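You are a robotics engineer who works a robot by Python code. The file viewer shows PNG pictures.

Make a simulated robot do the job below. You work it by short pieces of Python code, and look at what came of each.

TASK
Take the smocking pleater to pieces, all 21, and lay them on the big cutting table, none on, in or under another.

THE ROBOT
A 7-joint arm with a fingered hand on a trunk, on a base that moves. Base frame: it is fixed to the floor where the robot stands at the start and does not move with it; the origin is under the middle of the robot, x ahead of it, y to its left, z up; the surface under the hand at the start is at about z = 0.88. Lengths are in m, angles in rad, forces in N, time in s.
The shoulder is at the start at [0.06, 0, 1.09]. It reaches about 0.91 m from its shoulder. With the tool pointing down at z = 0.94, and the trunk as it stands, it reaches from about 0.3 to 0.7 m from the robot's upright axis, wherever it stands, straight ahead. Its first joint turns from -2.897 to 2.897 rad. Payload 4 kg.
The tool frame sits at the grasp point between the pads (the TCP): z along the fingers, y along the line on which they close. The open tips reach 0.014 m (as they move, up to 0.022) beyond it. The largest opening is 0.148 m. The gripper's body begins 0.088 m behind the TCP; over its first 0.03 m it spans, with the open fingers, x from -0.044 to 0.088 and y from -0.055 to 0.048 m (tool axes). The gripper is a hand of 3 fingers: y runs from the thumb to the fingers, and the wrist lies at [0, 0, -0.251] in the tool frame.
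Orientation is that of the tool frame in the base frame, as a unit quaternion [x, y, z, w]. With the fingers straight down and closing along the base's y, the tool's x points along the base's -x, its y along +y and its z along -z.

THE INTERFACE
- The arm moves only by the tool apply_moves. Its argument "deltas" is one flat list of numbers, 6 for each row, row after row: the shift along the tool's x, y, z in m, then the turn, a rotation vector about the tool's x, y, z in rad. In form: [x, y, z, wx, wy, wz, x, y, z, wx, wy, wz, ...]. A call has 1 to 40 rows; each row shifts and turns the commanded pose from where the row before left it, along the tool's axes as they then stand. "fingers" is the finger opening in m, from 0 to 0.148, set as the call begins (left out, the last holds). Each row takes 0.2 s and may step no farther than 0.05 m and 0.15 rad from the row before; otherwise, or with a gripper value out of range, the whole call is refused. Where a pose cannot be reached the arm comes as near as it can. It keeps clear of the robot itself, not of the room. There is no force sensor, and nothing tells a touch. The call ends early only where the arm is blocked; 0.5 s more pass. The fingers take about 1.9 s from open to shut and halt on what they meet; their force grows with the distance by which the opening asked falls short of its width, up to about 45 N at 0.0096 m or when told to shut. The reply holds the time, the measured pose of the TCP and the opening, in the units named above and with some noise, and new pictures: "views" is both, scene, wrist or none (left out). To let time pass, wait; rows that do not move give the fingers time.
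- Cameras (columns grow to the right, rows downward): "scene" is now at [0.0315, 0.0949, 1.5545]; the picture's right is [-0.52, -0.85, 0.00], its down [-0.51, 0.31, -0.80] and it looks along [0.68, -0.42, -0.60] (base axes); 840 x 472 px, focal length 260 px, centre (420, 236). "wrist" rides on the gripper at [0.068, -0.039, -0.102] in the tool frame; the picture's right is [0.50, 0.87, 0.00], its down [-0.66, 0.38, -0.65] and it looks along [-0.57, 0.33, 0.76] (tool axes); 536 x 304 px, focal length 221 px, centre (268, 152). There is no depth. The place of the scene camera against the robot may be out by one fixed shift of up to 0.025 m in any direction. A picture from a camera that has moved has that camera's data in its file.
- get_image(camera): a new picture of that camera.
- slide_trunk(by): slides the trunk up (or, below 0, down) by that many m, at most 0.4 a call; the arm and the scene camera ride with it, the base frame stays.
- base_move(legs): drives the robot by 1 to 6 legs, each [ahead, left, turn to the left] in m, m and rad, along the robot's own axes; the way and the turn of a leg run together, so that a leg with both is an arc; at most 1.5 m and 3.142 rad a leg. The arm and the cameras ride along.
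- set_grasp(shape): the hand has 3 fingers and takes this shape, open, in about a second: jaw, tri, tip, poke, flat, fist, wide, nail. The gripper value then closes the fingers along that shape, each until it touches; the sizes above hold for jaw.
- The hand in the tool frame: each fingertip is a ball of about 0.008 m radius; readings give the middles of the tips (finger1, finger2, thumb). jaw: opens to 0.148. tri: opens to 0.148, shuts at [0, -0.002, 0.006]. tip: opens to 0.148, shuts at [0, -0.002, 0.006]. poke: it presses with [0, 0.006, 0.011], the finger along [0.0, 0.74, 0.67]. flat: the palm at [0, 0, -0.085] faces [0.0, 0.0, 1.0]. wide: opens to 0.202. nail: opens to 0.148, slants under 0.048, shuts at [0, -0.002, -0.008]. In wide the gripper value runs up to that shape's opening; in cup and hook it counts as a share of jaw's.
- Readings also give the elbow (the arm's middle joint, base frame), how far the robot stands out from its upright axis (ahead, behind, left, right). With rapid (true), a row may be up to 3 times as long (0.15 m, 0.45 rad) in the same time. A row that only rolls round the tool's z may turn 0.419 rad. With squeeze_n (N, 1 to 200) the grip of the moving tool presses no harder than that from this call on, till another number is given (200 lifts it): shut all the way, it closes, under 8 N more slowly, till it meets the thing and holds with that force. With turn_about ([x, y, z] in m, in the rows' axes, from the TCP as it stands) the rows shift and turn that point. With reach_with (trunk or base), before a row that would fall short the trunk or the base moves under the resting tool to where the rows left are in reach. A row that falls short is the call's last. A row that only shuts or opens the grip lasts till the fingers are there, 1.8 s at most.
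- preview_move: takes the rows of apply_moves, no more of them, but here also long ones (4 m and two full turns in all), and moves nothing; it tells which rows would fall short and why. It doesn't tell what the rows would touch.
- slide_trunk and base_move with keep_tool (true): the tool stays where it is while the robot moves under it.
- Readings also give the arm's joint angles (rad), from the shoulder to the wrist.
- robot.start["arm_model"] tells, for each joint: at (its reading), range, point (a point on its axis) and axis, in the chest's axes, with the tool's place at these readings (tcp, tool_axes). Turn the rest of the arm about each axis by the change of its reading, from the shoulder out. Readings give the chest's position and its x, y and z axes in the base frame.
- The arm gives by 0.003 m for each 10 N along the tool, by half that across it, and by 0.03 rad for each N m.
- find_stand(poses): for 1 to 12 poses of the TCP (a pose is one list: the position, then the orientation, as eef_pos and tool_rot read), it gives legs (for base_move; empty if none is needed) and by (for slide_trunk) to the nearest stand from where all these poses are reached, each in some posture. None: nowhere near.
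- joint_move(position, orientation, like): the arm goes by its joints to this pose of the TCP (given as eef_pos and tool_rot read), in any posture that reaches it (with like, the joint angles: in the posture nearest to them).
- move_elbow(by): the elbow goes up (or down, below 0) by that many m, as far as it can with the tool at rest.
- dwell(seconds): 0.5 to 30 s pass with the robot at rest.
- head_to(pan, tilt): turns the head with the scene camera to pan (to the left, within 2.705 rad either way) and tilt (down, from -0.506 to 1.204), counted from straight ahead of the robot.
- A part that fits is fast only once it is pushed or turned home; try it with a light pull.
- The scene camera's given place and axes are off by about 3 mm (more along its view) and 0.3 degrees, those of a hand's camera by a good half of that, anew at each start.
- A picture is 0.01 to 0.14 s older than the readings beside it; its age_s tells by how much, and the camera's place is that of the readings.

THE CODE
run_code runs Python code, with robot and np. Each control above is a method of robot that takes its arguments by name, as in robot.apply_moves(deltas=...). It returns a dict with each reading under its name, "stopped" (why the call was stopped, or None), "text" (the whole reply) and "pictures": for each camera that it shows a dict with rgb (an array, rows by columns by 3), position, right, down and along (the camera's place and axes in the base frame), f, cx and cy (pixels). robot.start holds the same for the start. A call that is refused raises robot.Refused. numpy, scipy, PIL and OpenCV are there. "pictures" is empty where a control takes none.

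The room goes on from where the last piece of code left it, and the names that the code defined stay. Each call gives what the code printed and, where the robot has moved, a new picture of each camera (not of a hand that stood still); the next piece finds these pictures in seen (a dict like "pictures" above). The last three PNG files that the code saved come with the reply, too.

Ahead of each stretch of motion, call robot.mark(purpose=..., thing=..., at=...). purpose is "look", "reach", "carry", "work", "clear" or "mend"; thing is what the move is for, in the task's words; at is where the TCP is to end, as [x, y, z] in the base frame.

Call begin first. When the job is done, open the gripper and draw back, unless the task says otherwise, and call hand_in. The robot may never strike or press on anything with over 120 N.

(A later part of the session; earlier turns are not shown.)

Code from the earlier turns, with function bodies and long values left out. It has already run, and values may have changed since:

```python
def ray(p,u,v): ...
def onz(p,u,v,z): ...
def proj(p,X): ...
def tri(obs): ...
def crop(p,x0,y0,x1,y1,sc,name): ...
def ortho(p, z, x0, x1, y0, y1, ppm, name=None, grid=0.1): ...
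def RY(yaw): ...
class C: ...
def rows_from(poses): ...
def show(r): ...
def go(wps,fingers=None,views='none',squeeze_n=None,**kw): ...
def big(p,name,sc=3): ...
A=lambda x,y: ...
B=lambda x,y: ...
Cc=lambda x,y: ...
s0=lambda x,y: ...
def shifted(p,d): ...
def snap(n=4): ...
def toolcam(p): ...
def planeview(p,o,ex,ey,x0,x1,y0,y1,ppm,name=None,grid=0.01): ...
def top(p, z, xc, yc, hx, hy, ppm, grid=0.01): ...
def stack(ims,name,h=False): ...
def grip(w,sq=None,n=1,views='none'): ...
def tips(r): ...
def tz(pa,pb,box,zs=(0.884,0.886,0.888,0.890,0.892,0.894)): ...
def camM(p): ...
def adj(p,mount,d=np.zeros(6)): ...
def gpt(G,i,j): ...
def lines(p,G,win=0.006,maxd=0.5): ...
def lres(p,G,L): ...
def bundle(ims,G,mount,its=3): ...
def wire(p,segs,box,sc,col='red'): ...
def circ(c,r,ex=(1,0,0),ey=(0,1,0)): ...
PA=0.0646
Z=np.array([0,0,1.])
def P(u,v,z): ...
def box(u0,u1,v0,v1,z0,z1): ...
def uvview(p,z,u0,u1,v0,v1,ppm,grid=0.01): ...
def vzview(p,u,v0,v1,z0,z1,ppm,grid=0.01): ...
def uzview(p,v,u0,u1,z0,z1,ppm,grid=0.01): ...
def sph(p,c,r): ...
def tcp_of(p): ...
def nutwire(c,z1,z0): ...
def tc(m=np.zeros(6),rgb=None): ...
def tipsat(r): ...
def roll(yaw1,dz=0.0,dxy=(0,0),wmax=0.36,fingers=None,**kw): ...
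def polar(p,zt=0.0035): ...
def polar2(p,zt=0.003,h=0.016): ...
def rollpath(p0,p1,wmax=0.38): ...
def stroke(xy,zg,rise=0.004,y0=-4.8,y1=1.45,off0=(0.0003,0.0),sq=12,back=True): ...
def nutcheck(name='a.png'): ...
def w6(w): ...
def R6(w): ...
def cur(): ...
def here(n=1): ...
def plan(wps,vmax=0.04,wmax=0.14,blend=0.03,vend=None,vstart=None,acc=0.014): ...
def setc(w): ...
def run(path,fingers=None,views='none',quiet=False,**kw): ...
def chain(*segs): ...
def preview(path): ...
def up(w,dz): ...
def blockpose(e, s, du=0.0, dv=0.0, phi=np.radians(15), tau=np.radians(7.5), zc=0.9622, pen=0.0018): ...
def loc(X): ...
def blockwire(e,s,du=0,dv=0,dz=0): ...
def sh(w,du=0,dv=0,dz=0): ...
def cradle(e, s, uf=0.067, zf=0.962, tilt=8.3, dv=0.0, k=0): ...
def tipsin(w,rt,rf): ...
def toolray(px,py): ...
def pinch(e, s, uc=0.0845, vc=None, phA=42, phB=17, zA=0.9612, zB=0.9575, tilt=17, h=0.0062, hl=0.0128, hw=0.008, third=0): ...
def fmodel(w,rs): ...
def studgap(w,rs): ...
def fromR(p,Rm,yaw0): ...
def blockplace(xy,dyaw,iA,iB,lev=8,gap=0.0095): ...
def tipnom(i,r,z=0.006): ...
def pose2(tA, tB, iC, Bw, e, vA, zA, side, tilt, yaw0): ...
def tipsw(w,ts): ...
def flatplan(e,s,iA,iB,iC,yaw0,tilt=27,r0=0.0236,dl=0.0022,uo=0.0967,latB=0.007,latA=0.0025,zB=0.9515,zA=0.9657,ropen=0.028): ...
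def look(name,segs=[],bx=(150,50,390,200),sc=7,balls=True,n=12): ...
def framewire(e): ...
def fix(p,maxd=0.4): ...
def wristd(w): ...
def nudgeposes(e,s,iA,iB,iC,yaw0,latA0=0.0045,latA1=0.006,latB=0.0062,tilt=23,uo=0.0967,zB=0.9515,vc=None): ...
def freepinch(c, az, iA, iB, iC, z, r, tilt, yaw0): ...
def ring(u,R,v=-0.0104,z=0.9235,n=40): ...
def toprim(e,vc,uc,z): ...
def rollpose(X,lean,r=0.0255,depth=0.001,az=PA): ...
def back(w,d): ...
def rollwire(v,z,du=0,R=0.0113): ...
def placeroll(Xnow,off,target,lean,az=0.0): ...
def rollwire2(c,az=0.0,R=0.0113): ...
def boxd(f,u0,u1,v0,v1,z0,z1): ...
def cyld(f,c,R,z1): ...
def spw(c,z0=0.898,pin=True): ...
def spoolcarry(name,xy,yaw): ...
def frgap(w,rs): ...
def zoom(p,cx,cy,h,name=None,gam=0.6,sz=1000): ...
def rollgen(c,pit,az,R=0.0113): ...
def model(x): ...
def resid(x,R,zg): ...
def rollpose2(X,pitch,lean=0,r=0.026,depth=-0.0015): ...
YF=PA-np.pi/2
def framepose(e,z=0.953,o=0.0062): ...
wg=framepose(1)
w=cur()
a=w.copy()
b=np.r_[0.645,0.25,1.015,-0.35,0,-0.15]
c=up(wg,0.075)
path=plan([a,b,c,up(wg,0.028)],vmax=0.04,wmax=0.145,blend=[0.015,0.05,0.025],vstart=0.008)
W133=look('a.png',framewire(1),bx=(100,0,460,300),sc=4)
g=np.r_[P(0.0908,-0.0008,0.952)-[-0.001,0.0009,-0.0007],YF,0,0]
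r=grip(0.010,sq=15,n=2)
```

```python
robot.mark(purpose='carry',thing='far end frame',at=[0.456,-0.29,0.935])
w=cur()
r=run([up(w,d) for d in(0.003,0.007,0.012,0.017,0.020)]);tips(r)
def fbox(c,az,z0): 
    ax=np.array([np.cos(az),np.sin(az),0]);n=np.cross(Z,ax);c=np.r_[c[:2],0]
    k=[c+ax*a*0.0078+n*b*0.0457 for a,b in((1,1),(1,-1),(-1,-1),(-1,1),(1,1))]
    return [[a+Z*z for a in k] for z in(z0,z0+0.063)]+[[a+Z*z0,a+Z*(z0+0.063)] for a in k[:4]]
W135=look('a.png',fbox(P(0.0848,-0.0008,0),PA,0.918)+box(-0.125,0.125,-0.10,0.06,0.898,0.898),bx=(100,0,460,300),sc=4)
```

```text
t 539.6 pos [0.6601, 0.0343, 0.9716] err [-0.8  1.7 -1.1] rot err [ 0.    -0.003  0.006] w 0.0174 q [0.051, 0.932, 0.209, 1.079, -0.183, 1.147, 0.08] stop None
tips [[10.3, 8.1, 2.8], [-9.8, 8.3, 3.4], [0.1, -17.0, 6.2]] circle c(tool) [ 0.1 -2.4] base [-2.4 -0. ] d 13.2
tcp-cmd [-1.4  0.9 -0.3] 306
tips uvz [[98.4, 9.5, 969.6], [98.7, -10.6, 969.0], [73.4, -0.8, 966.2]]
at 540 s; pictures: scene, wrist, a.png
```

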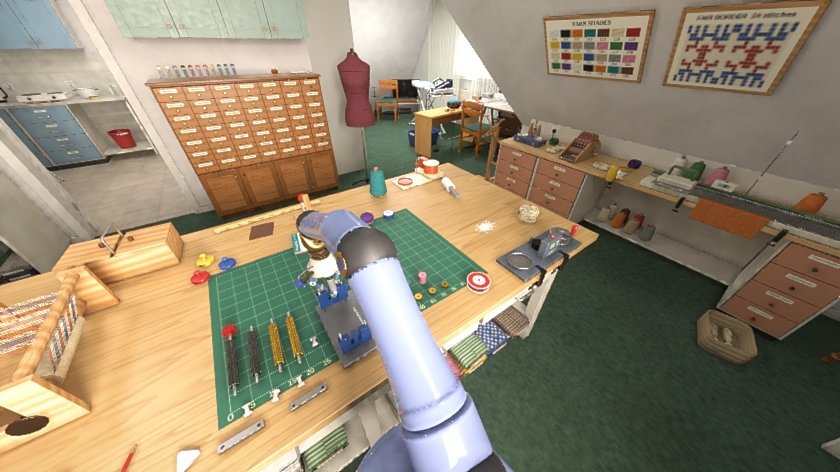

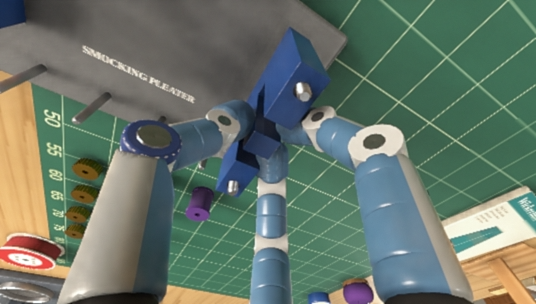

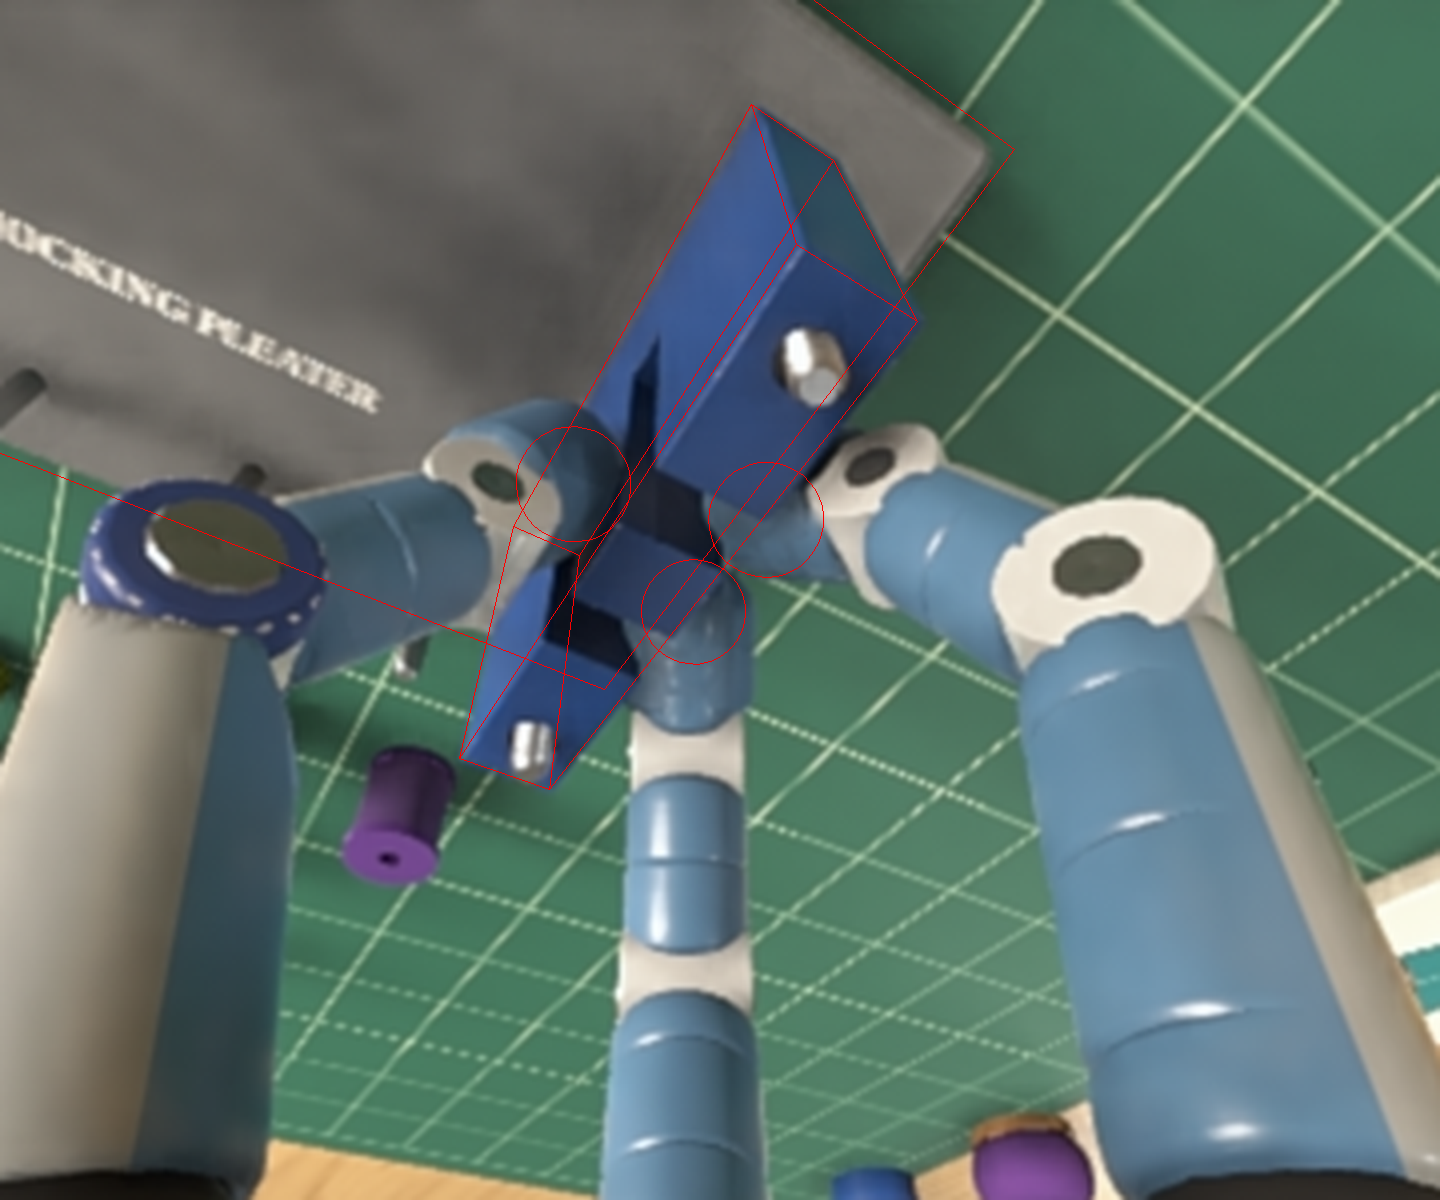

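```python
w=cur()
r=run([up(w,d) for d in(0.005,0.013,0.023,0.033,0.043,0.053,0.062,0.070,0.077,0.083,0.086)]);tips(r)
W136=look('a.png',fbox(P(0.0848,-0.0008,0),PA,1.004)+box(-0.125,0.125,-0.10,0.06,0.898,0.898),bx=(100,0,460,300),sc=4)
```

```text
t 542.3 pos [0.6604, 0.0336, 1.0578] err [-0.5  1.  -0.9] rot err [ 0.    -0.003  0.006] w 0.0174 q [0.042, 0.859, 0.213, 0.944, -0.164, 1.351, 0.065] stop None
tips [[9.9, 6.6, 3.8], [-11.1, 6.8, 3.5], [-0.3, -18.2, 6.2]] circle c(tool) [-0.7 -3.5] base [-3.5 -0.9] d 13.3
tcp-cmd [-0.4  0.8  0.2] 189
tips uvz [[97.9, 9.0, 1055.1], [98.2, -12.0, 1055.4], [73.2, -1.3, 1052.6]]
at 542 s; pictures: scene, wrist, a.png
```

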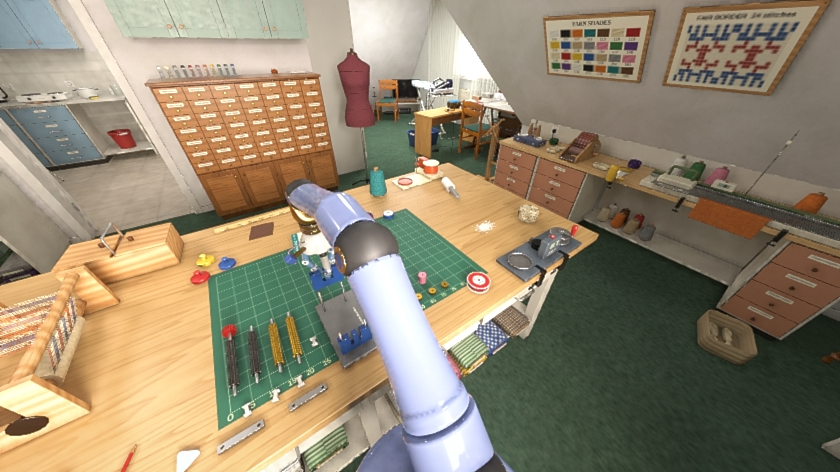

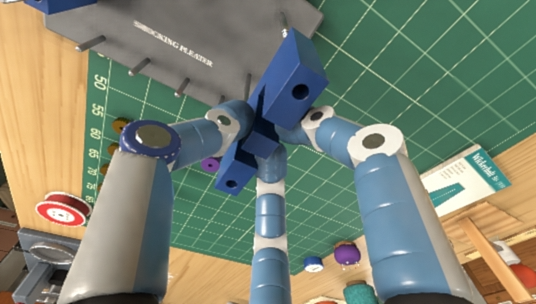

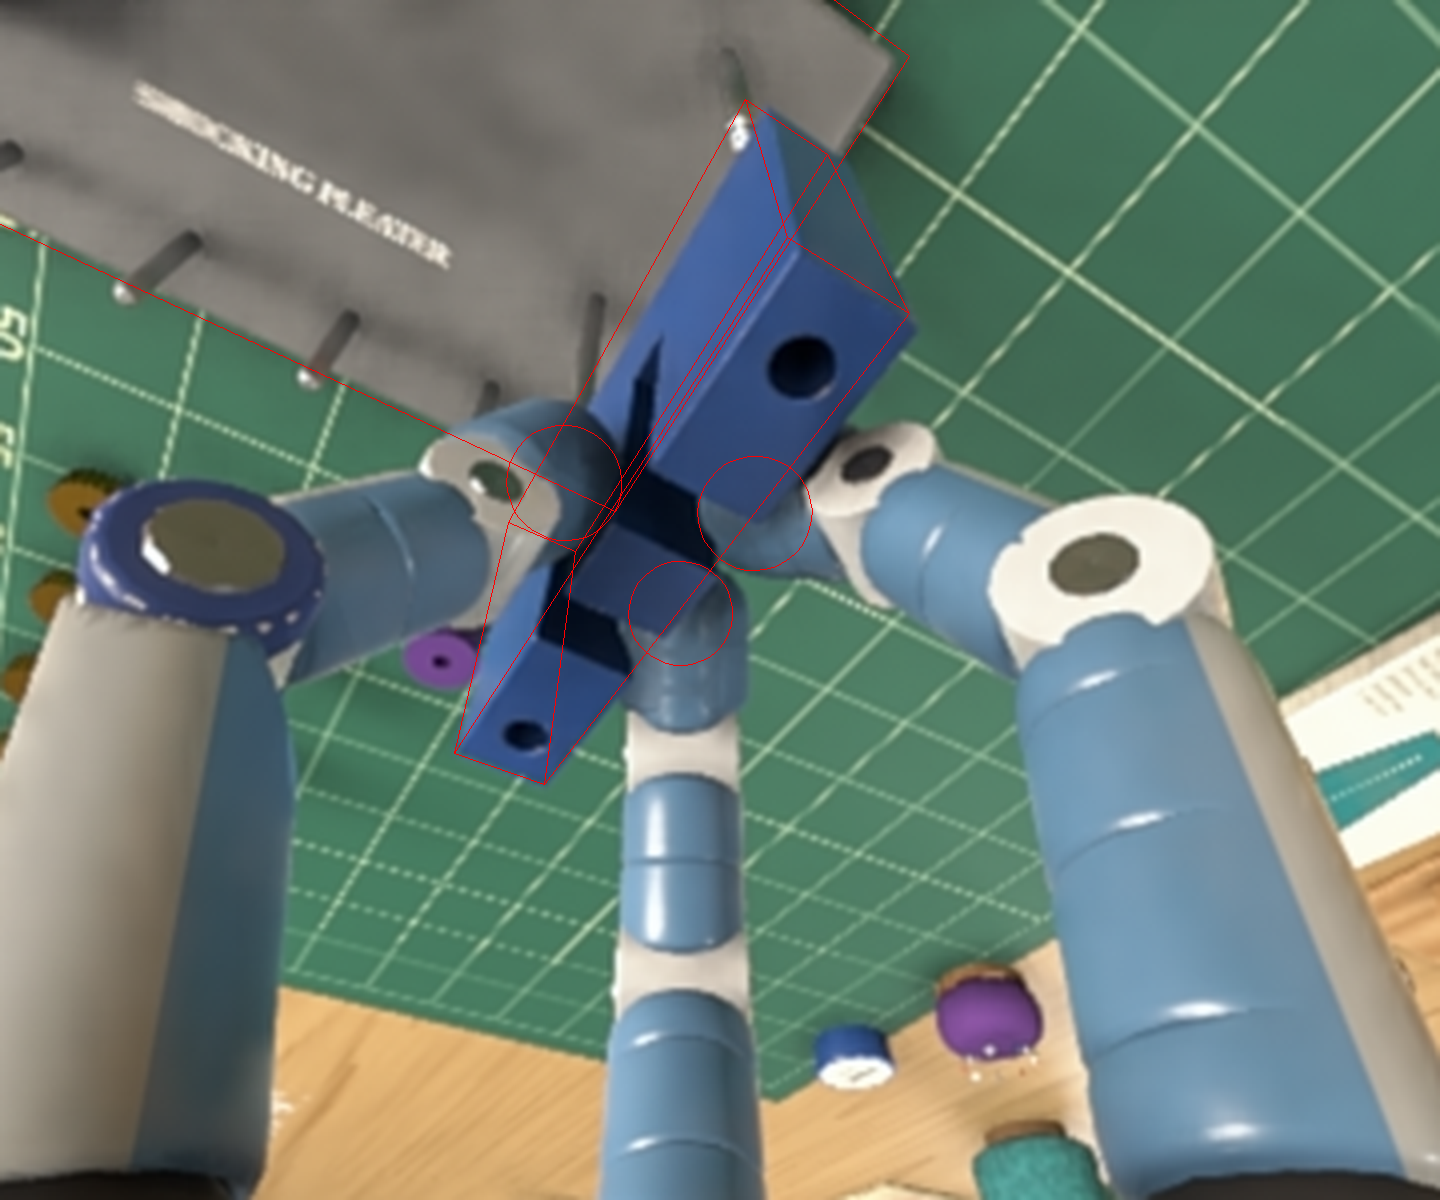

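```python
wp=np.r_[0.456,-0.29,0.9352,-np.pi/2,0,0.03]
w=cur();m=wp.copy();m[:3]=[0.468,-0.27,1.02]
path=plan([m,up(wp,0.035),up(wp,0.004)],vmax=0.035,acc=0.008,blend=[0.05,0.02],vend=0.005)
print(np.round(path,3));preview(path)
r=run(path);tips(r)
p=snap(12);W137=p
wire(p,fbox(np.array([0.450,-0.29]),0,0.885),(100,0,460,300),4).save('a.png')
```

```text
[[ 0.657  0.026  1.058 -1.508  0.     0.001]
 [ 0.649  0.014  1.056 -1.51   0.     0.002]
 [ 0.636 -0.006  1.054 -1.514  0.     0.004]
 [ 0.62  -0.031  1.051 -1.52   0.     0.006]
 [ 0.602 -0.059  1.047 -1.526  0.     0.009]
 [ 0.585 -0.087  1.043 -1.532  0.     0.012]
 [ 0.567 -0.115  1.04  -1.538  0.     0.015]
 [ 0.549 -0.143  1.036 -1.544  0.     0.017]
 [ 0.531 -0.171  1.033 -1.55   0.     0.02 ]
 [ 0.514 -0.199  1.029 -1.556  0.     0.023]
 [ 0.496 -0.226  1.026 -1.562  0.     0.026]
 [ 0.478 -0.254  1.019 -1.567  0.     0.028]
 [ 0.464 -0.277  1.001 -1.571  0.     0.03 ]
 [ 0.458 -0.287  0.976 -1.571  0.     0.03 ]
 [ 0.456 -0.29   0.956 -1.571  0.     0.03 ]
 [ 0.456 -0.29   0.944 -1.571  0.     0.03 ]
 [ 0.456 -0.29   0.939 -1.571  0.     0.03 ]]
every row is in reach
fingertips at the last pose, as now bent (base frame): [[0.463, -0.28, 0.934], [0.463, -0.301, 0.934], [0.438, -0.29, 0.933]]
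t 546.0 pos [0.4558, -0.2901, 0.9381] err [-0.2 -0.1 -1.1] rot err [-0.001  0.003  0.003] w 0.0172 q [0.717, 0.681, 0.131, 1.667, -0.136, 0.829, -0.522] stop None
tips [[9.9, 6.6, 3.8], [-11.1, 6.8, 3.5], [-0.3, -18.2, 6.2]] circle c(tool) [-0.7 -3.5] base [-3.5 -0.7] d 13.3
at 546 s; pictures: scene, wrist, a.png
```

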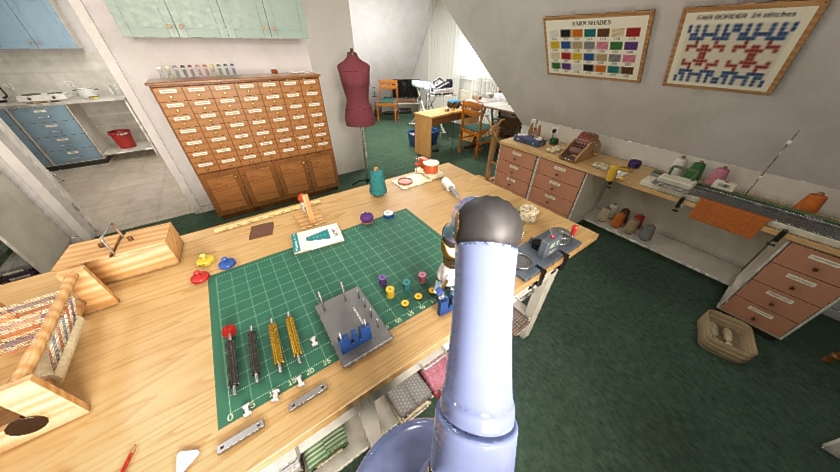

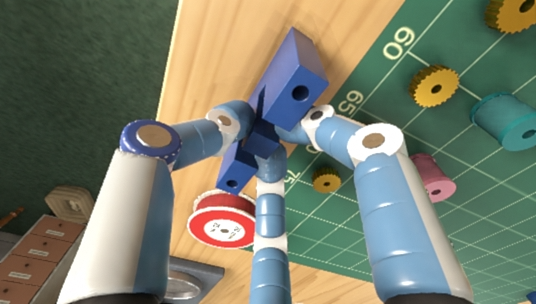

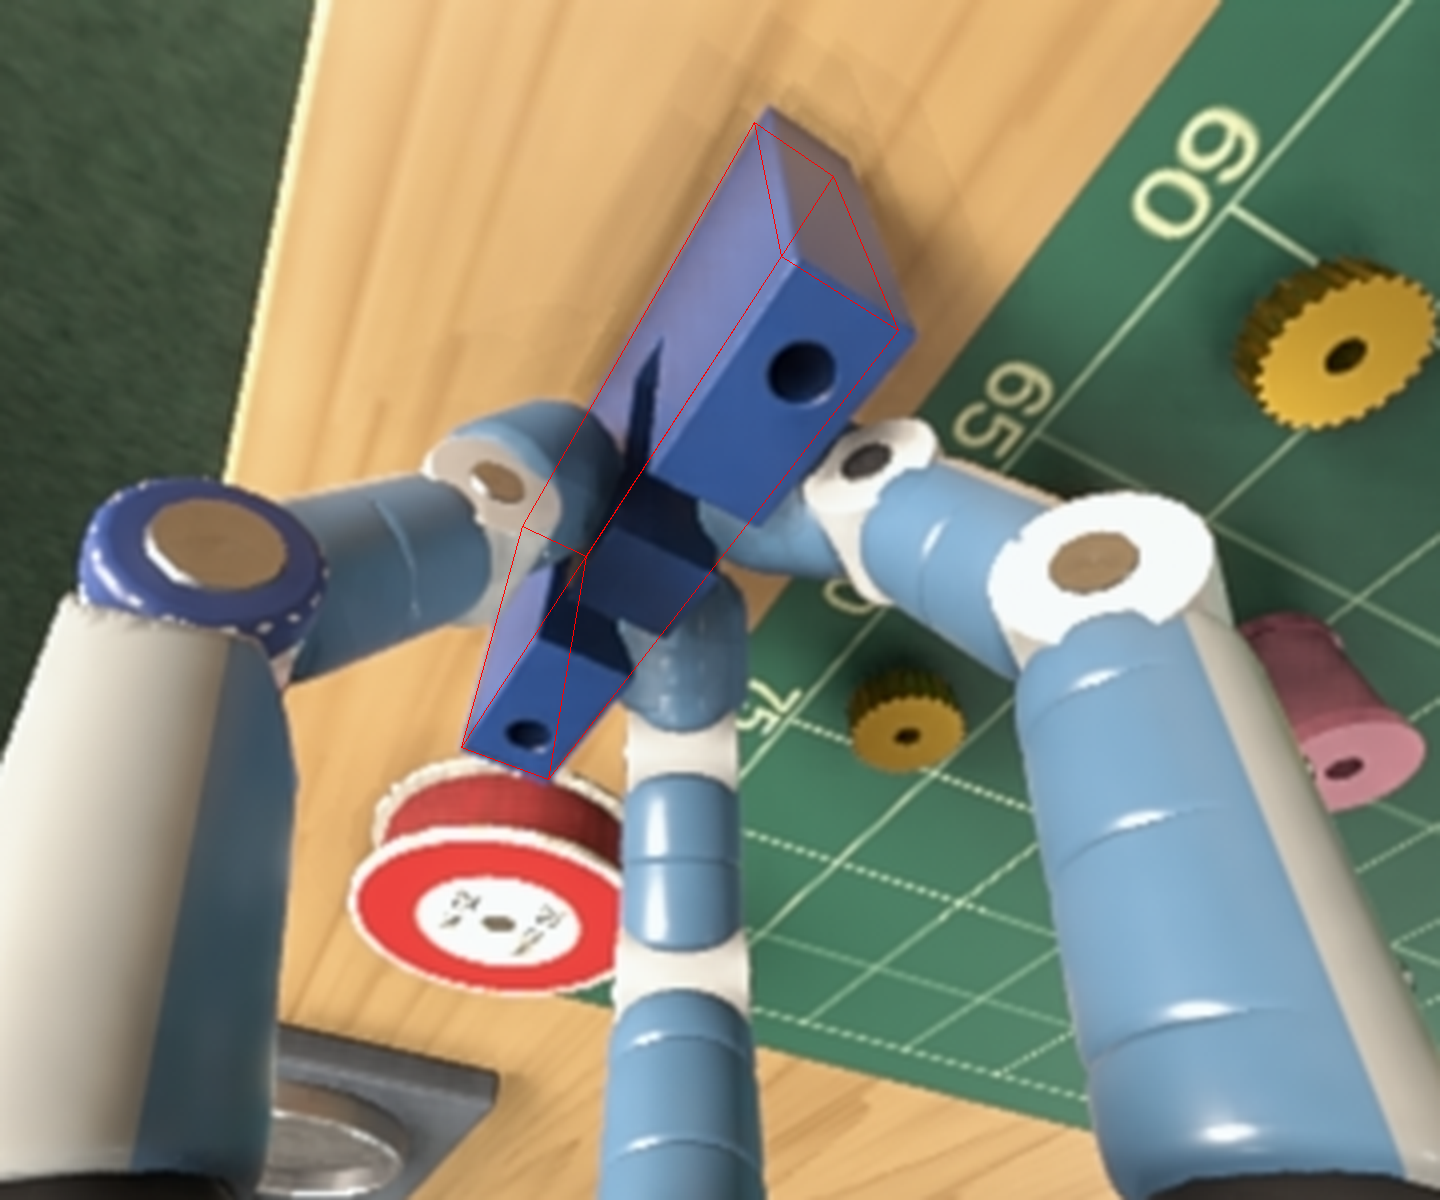

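```python
r=run([up(wp,0.0015),up(wp,-0.0007)]);tips(r)
robot.mark(purpose='clear',thing='far end frame',at=list(wp[:3]+[0,0,0.05]))
r=run(here(2),fingers=0.042);tips(r)
p=snap(12);W138=p
wire(p,fbox(np.array([0.451,-0.29]),0,0.881),(100,0,460,300),4).save('a.png')
wg=framepose(-1);print(wg)
w=cur();a=up(w,0.05);a[0]+=0.001;b=np.r_[0.478,-0.08,1.025,-1.52,0,0.005];c=up(wg,0.072)
path=plan([a,b,c,up(wg,0.028)],vmax=0.04,blend=[0.02,0.04,0.025],vstart=0.008)
for p_ in path: print(np.round(p_,3),min(studgap(p_,[0.03]*3)),frgap(p_,[0.03]*3))
```

```text
t 546.7 pos [0.4567, -0.2898, 0.9357] err [0.7 0.2 1.2] rot err [-0.001 -0.     0.003] w 0.0166 q [0.716, 0.688, 0.129, 1.667, -0.138, 0.819, -0.52] stop None
tips [[9.9, 6.6, 3.8], [-11.1, 6.8, 3.5], [0.2, -16.9, 5.6]] circle c(tool) [-0.7 -2.8] base [-2.8 -0.7] d 12.3
t 548.2 pos [0.4563, -0.2891, 0.9345] err [0.3 0.9 0. ] rot err [-0.001 -0.     0.003] w 0.0439 q [0.716, 0.689, 0.129, 1.665, -0.138, 0.819, -0.522] stop None
tips [[25.0, 15.0, 5.9], [-25.3, 15.8, 6.4], [-0.3, -29.8, 5.2]] circle c(tool) [-0.4 -0.2] base [-0.2 -0.4] d 43.2
[ 0.4906  0.0231  0.953  -1.5062  0.      0.    ]
[ 0.456 -0.29   0.942 -1.571  0.     0.03 ] 211.6 206.2
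[ 0.457 -0.29   0.963 -1.571  0.     0.03 ] 212.7 209.8
[ 0.459 -0.272  0.988 -1.566  0.     0.028] 198.4 199.1
[ 0.463 -0.234  0.995 -1.557  0.     0.023] 164.2 167.9
[ 0.466 -0.197  1.002 -1.548  0.     0.019] 132.1 138.3
[ 0.47  -0.16   1.01  -1.539  0.     0.015] 102.5 109.0
[ 0.474 -0.123  1.017 -1.53   0.     0.01 ] 73.2 81.4
[ 0.478 -0.085  1.023 -1.522  0.     0.006] 44.6 58.7
[ 0.482 -0.047  1.025 -1.516  0.     0.003] 24.8 49.9
[ 0.487 -0.01   1.025 -1.511  0.     0.002] 32.3 50.4
[ 0.49   0.021  1.013 -1.506  0.     0.   ] 19.1 39.6
[ 0.491  0.023  0.99  -1.506  0.     0.   ] 11.9 18.8
[ 0.491  0.023  0.981 -1.506  0.     0.   ] 11.9 11.2
at 548 s; pictures: scene, wrist, a.png
```

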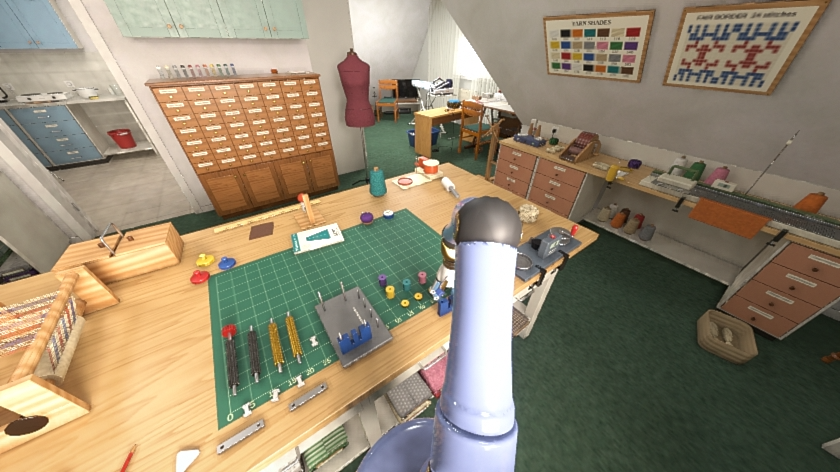

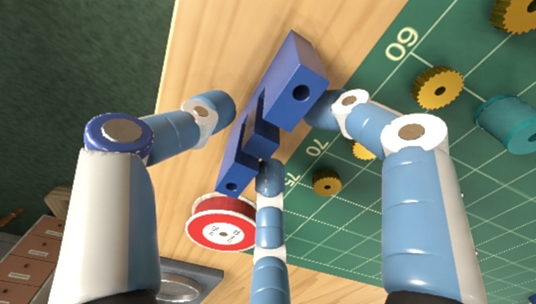

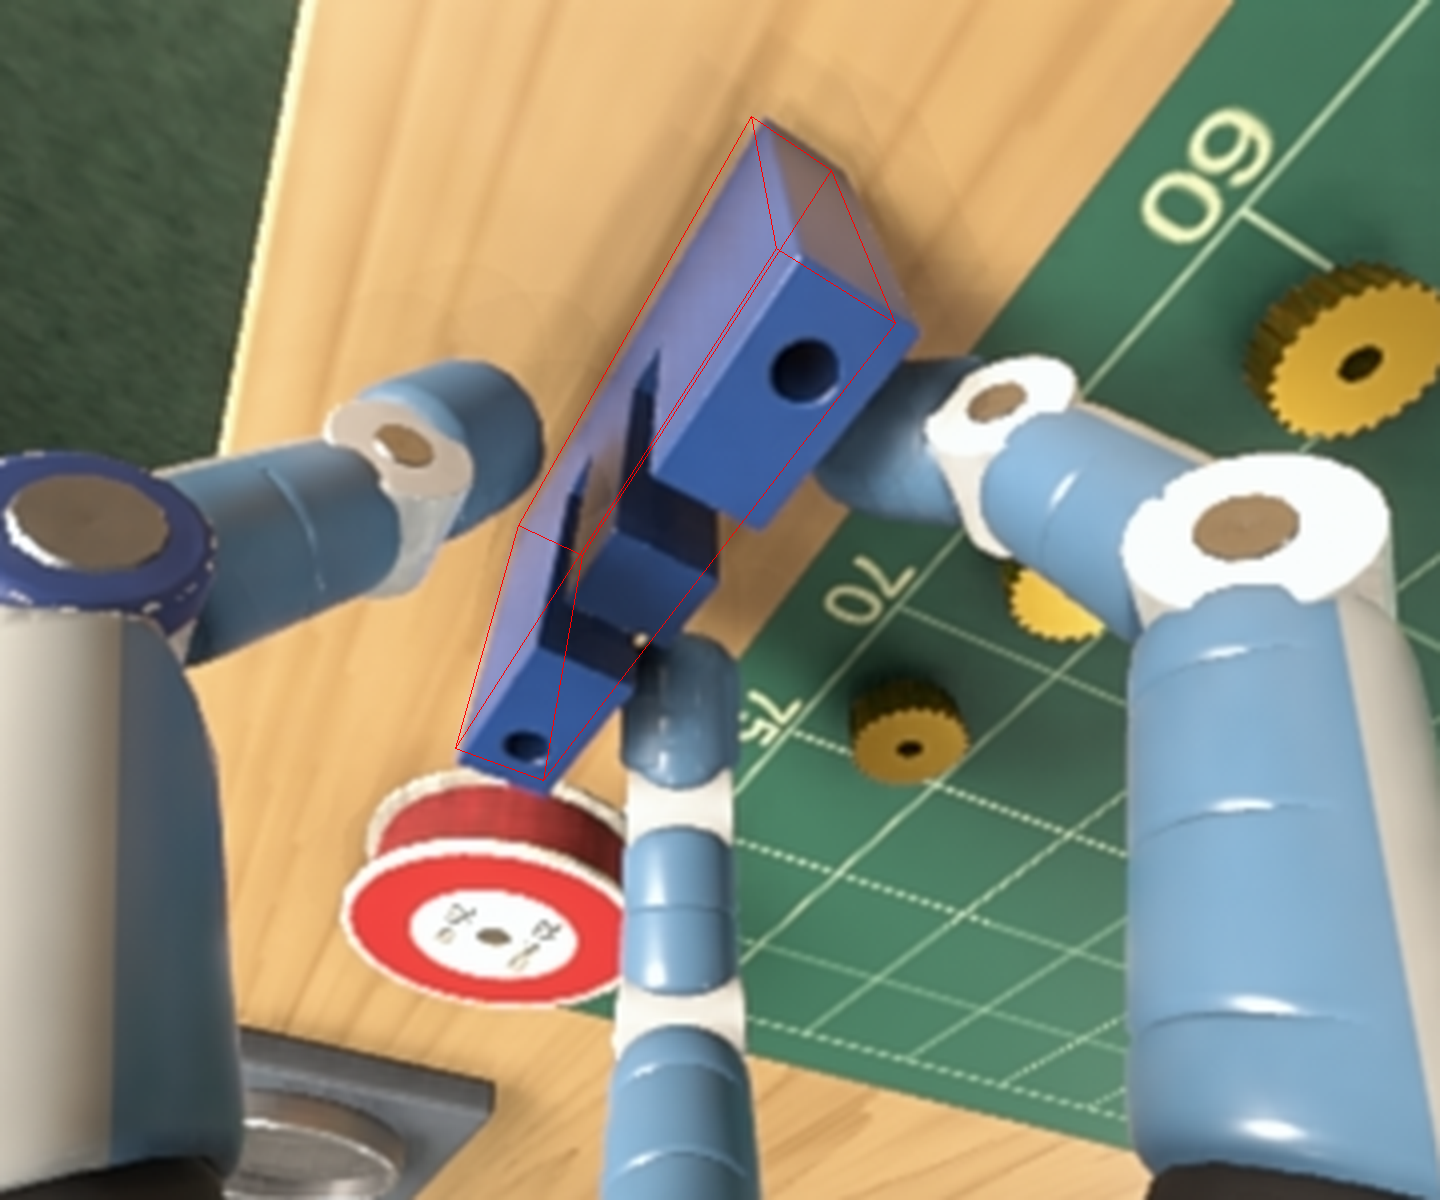

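```python
robot.mark(purpose='reach',thing='near end frame',at=list(wg[:3]))
w=cur();a=up(w,0.05);a[0]+=0.003
path=plan([a,b,c,up(wg,0.028)],vmax=0.04,blend=[0.02,0.04,0.025],vstart=0.008)
r=run(path);tips(r)
W139=look('a.png',framewire(-1),bx=(100,0,460,300),sc=4)
uvview(W139,0.961,-0.12,-0.05,-0.06,0.06,8000).save('b.png')
```

```text
t 551.3 pos [0.4892, 0.0248, 0.9816] err [-1.4  1.7  0.6] rot err [-0.003  0.003  0.003] w 0.0439 q [0.169, 0.464, 0.281, 1.915, -0.18, 0.791, 0.143] stop None
tips [[25.0, 15.0, 5.9], [-25.3, 15.8, 6.4], [-0.3, -29.8, 5.2]] circle c(tool) [-0.4 -0.2] base [-0.2 -0.4] d 43.2
tcp-cmd [-0.5  1.4  0.7] 145
tips uvz [[-64.3, 26.1, 975.7], [-63.4, -24.2, 975.3], [-109.0, 0.7, 976.6]]
at 551 s; pictures: scene, wrist, a.png, b.png
```

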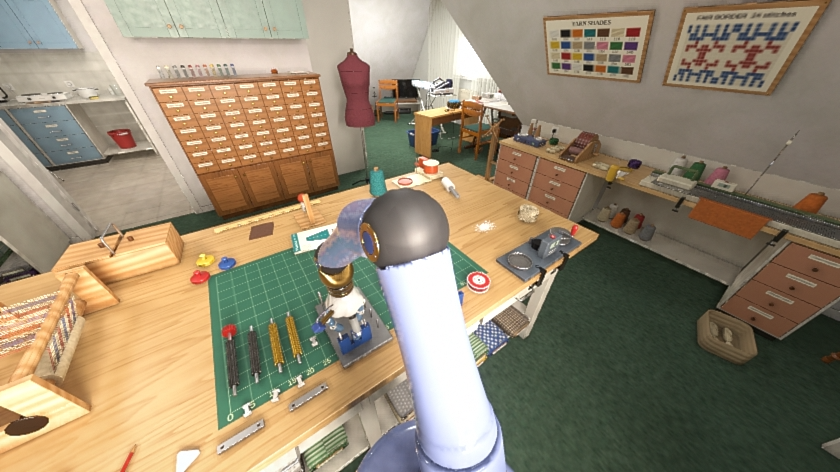

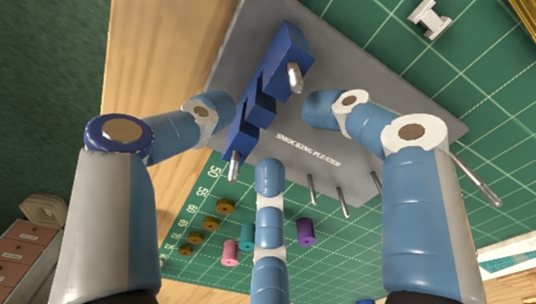

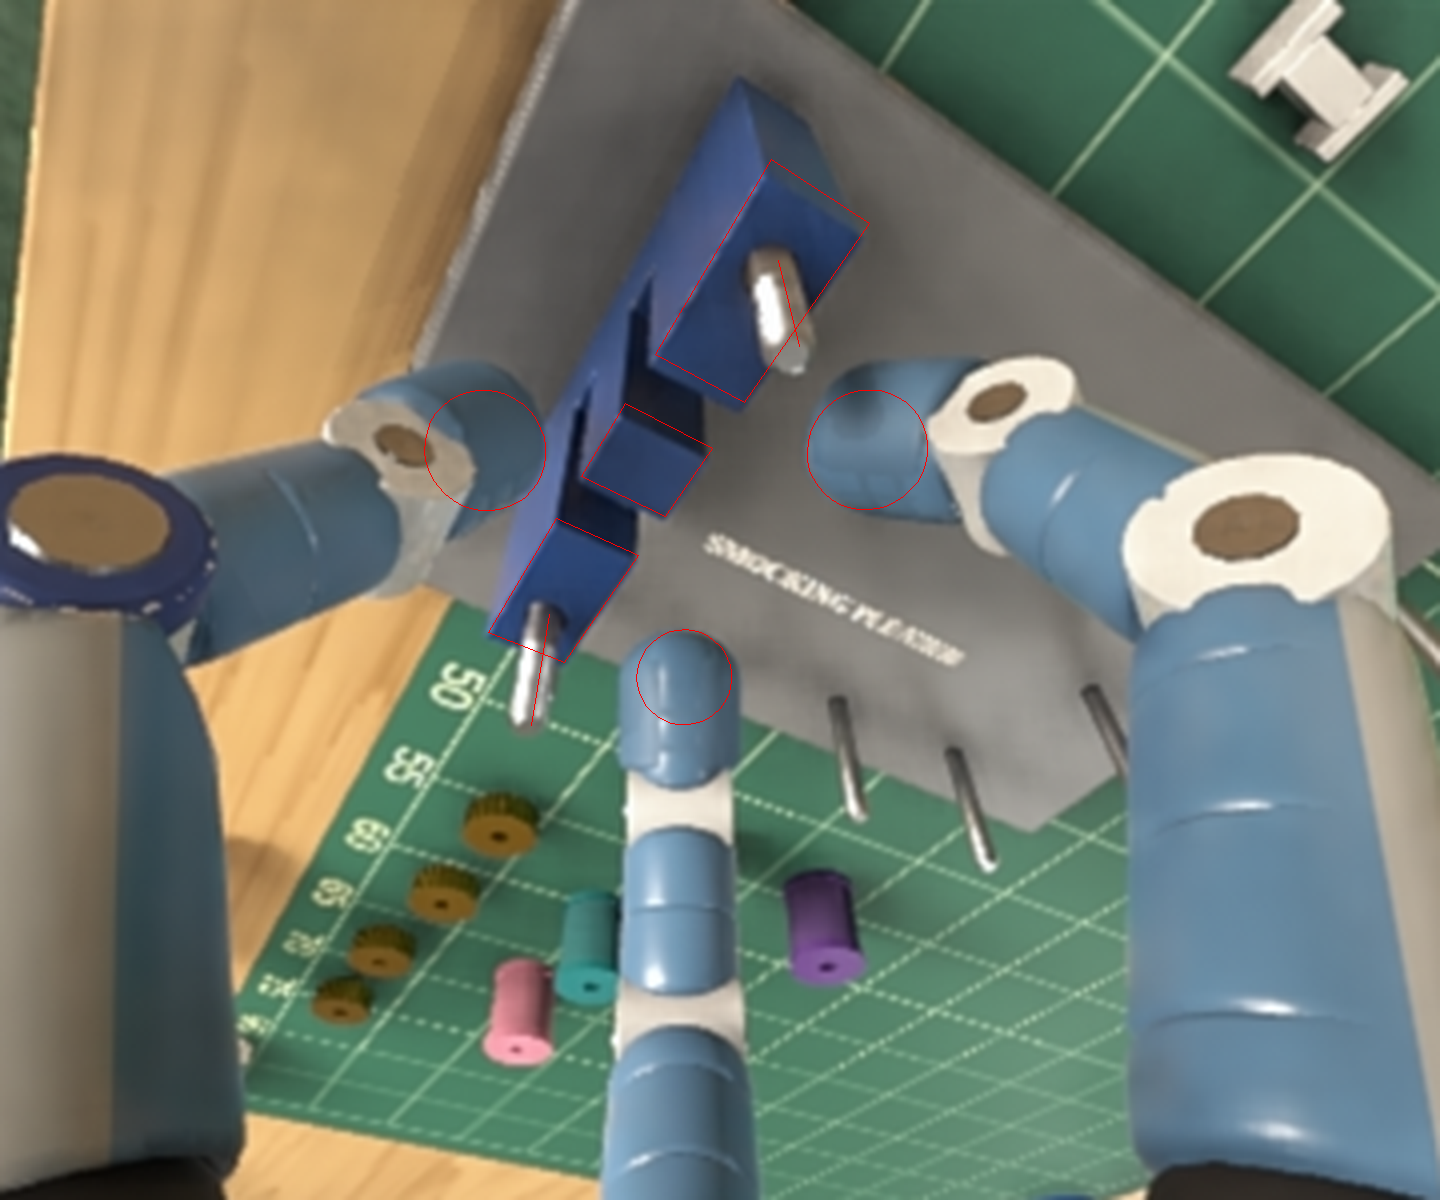

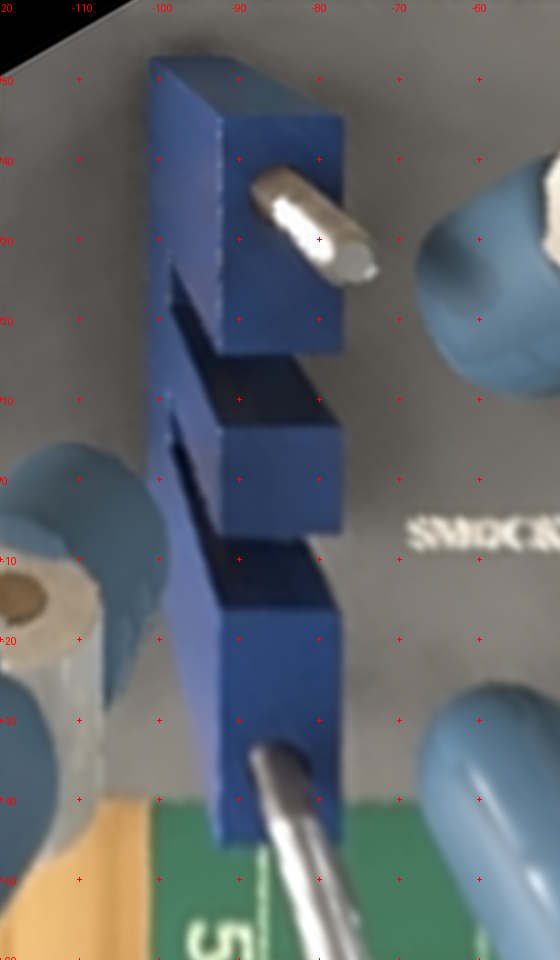

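```python
g=np.r_[P(-0.0848+0.006,-0.0002,0.952)-[-0.0005,0.0014,0.0003],YF,0,0]
r=run([up(g,d) for d in(0.018,0.009,0.003,0)],fingers=0.040);tips(r)
r=grip(0.010,sq=15,n=2)
f=np.array(r['fingertips']);assert 0.022<f[:2,1].mean()-f[2,1]<0.030
robot.mark(purpose='carry',thing='near end frame',at=[0.456,-0.165,0.935])
w=cur()
r=run([up(w,d) for d in(0.003,0.007,0.012,0.017,0.020)]);tips(r)
W140=look('a.png',fbox(P(-0.0848,-0.0002,0),PA,0.918)+box(-0.125,0.125,-0.10,0.06,0.898,0.898),bx=(100,0,460,300),sc=4)
```

```text
t 552.3 pos [0.4904, 0.0222, 0.9502] err [-0.7  0.4 -1.5] rot err [-0.003  0.006  0.002] w 0.0381 q [0.159, 0.524, 0.258, 1.934, -0.201, 0.712, 0.154] stop None
tips [[24.1, 14.4, 6.3], [-23.9, 14.3, 6.2], [-1.0, -28.6, 5.2]] circle c(tool) [ 0.1 -0.4] base [-0.4  0.1] d 40.4
t 553.8 pos [0.4903, 0.0225, 0.95] err [-0.8  0.7 -1.7] rot err [-0.004  0.004  0.005] w 0.0217 q [0.159, 0.524, 0.258, 1.936, -0.202, 0.71, 0.154] stop None
tips [[11.2, 8.2, 3.0], [-8.4, 6.8, 3.1], [-0.5, -18.2, 5.0]] circle c(tool) [ 2.2 -3.6] base [-3.7  2. ] d 13.7
t 555.3 pos [0.49, 0.0215, 0.9717] err [-1.1 -0.3  0. ] rot err [-0.004  0.004  0.005] w 0.0213 q [0.168, 0.483, 0.271, 1.923, -0.185, 0.763, 0.14] stop None
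tips [[10.6, 6.4, 3.2], [-10.0, 6.4, 3.6], [-0.2, -18.5, 6.0]] circle c(tool) [ 0.3 -3.9] base [-3.9  0. ] d 13.2
tcp-cmd [-0.9 -0.4 -0.8] 142
tips uvz [[-72.9, 8.7, 967.7], [-72.9, -11.9, 967.3], [-97.8, -2.2, 965.0]]
at 555 s; pictures: scene, wrist, a.png
```

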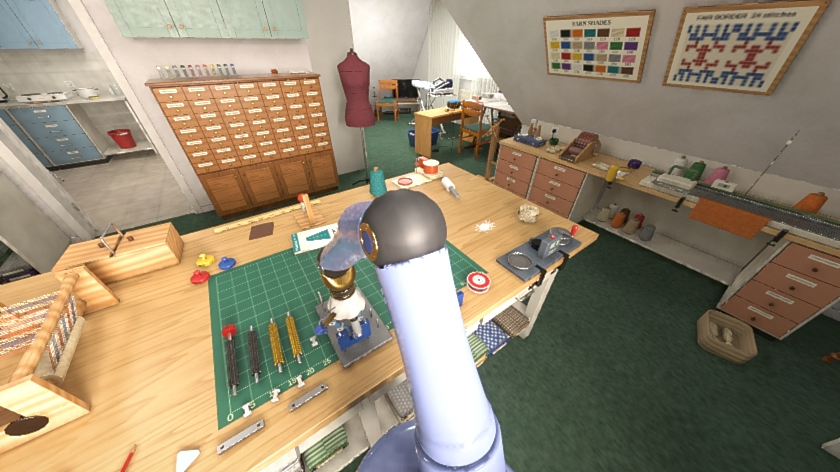

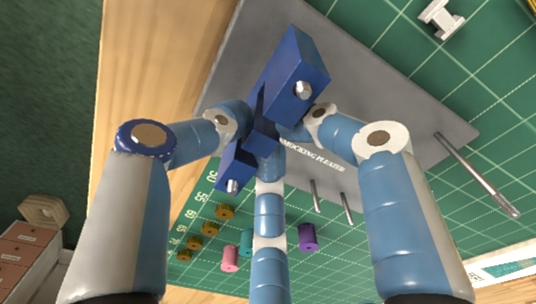

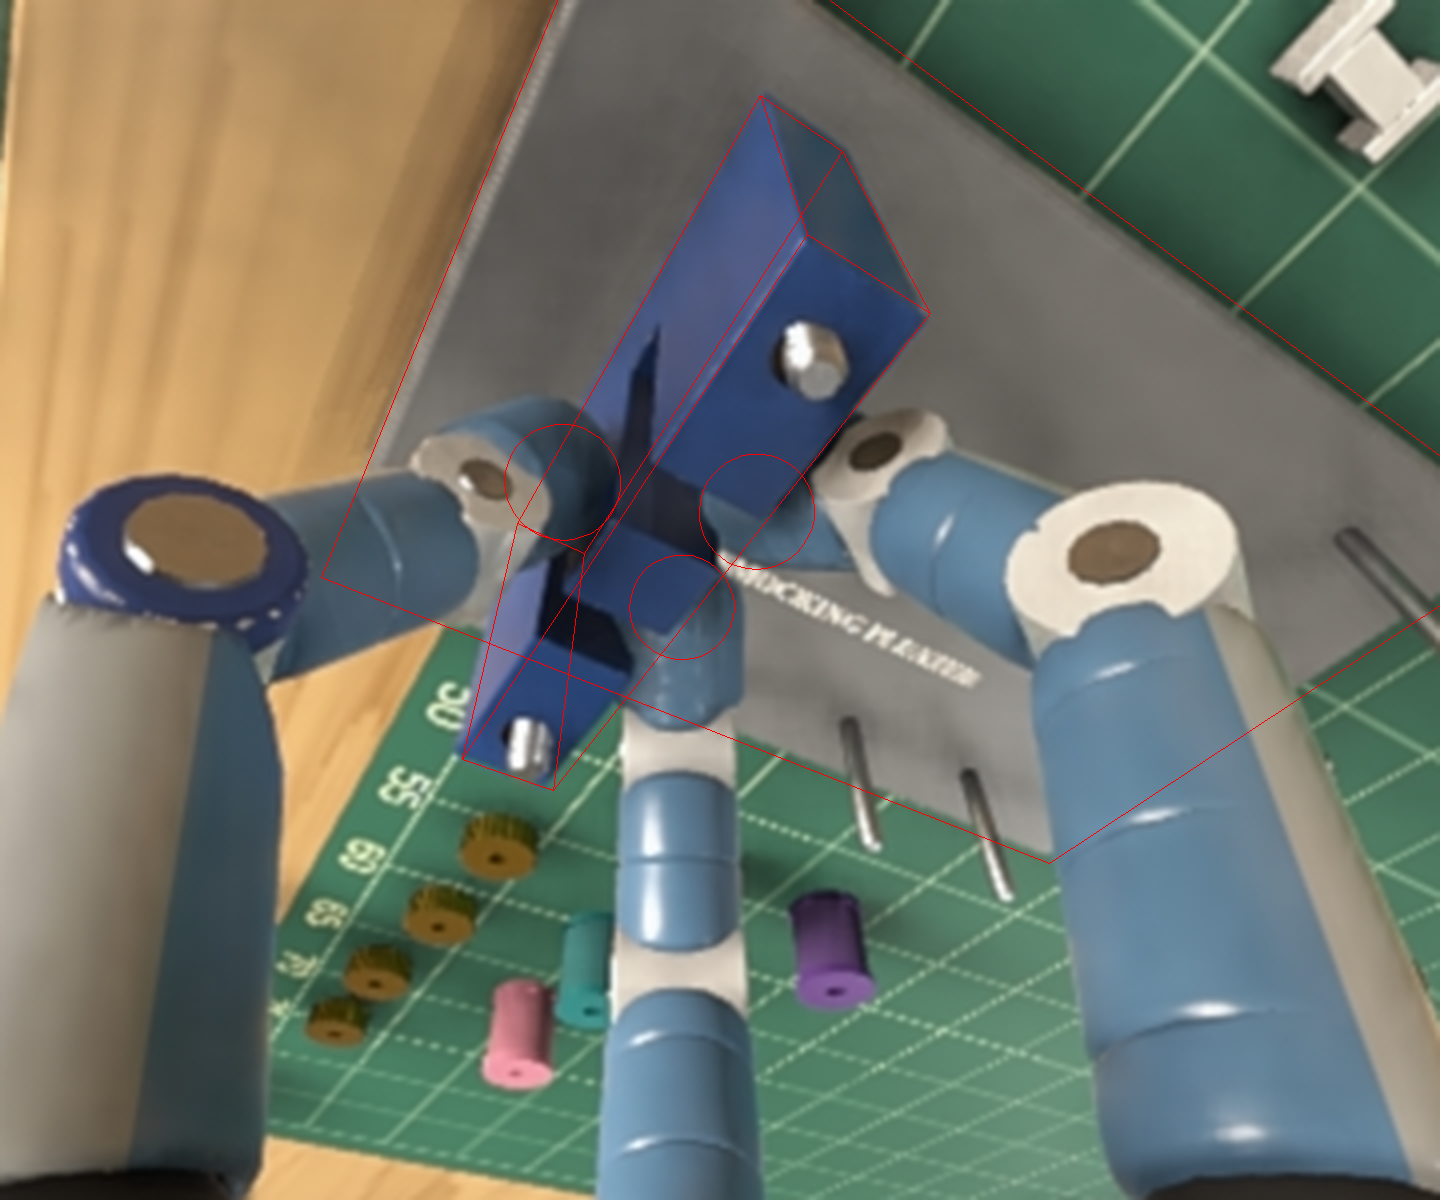

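```python
w=cur()
wp=np.r_[0.456,-0.165,0.9345,-np.pi/2,0,0.025]
m=wp.copy();m[:3]=[0.460,-0.15,1.045]
path=chain([up(w,d) for d in(0.005,0.013,0.023,0.033,0.043,0.053,0.063,0.073)],dict(wps=[up(w,0.092),m,up(wp,0.035),up(wp,0.004)],vmax=0.032,acc=0.008,blend=[0.009,0.045,0.02],vstart=0.009,vend=0.005))
print(np.round(path,3))
r=run(path);tips(r)
p=snap(12);W141=p
wire(p,fbox(np.array([0.451,-0.165]),0,0.885),(100,0,460,300),4).save('a.png')
```

```text
[[ 0.491  0.022  0.977 -1.506  0.     0.   ]
 [ 0.491  0.022  0.985 -1.506  0.     0.   ]
 [ 0.491  0.022  0.995 -1.506  0.     0.   ]
 [ 0.491  0.022  1.005 -1.506  0.     0.   ]
 [ 0.491  0.022  1.015 -1.506  0.     0.   ]
 [ 0.491  0.022  1.025 -1.506  0.     0.   ]
 [ 0.491  0.022  1.035 -1.506  0.     0.   ]
 [ 0.491  0.022  1.045 -1.506  0.     0.   ]
 [ 0.491  0.022  1.053 -1.506  0.     0.   ]
 [ 0.49   0.013  1.063 -1.509  0.     0.001]
 [ 0.485 -0.01   1.06  -1.518  0.     0.005]
 [ 0.48  -0.039  1.057 -1.529  0.     0.009]
 [ 0.475 -0.068  1.054 -1.54   0.     0.013]
 [ 0.47  -0.097  1.051 -1.551  0.     0.017]
 [ 0.464 -0.125  1.045 -1.561  0.     0.021]
 [ 0.46  -0.149  1.028 -1.569  0.     0.024]
 [ 0.458 -0.159  1.001 -1.571  0.     0.025]
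 [ 0.456 -0.164  0.975 -1.571  0.     0.025]
 [ 0.456 -0.165  0.955 -1.571  0.     0.025]
 [ 0.456 -0.165  0.943 -1.571  0.     0.025]
 [ 0.456 -0.165  0.938 -1.571  0.     0.025]]
t 559.9 pos [0.4558, -0.1658, 0.9368] err [-0.2 -0.8 -1.7] rot err [0.001 0.002 0.006] w 0.0222 q [0.518, 0.555, 0.159, 1.923, -0.143, 0.703, -0.274] stop None
tips [[12.5, 6.0, 2.6], [-10.8, 4.6, 3.4], [-0.1, -18.7, 5.7]] circle c(tool) [ 1.4 -3.9] base [-3.9  1.4] d 13.7
at 560 s; pictures: scene, wrist, a.png
```

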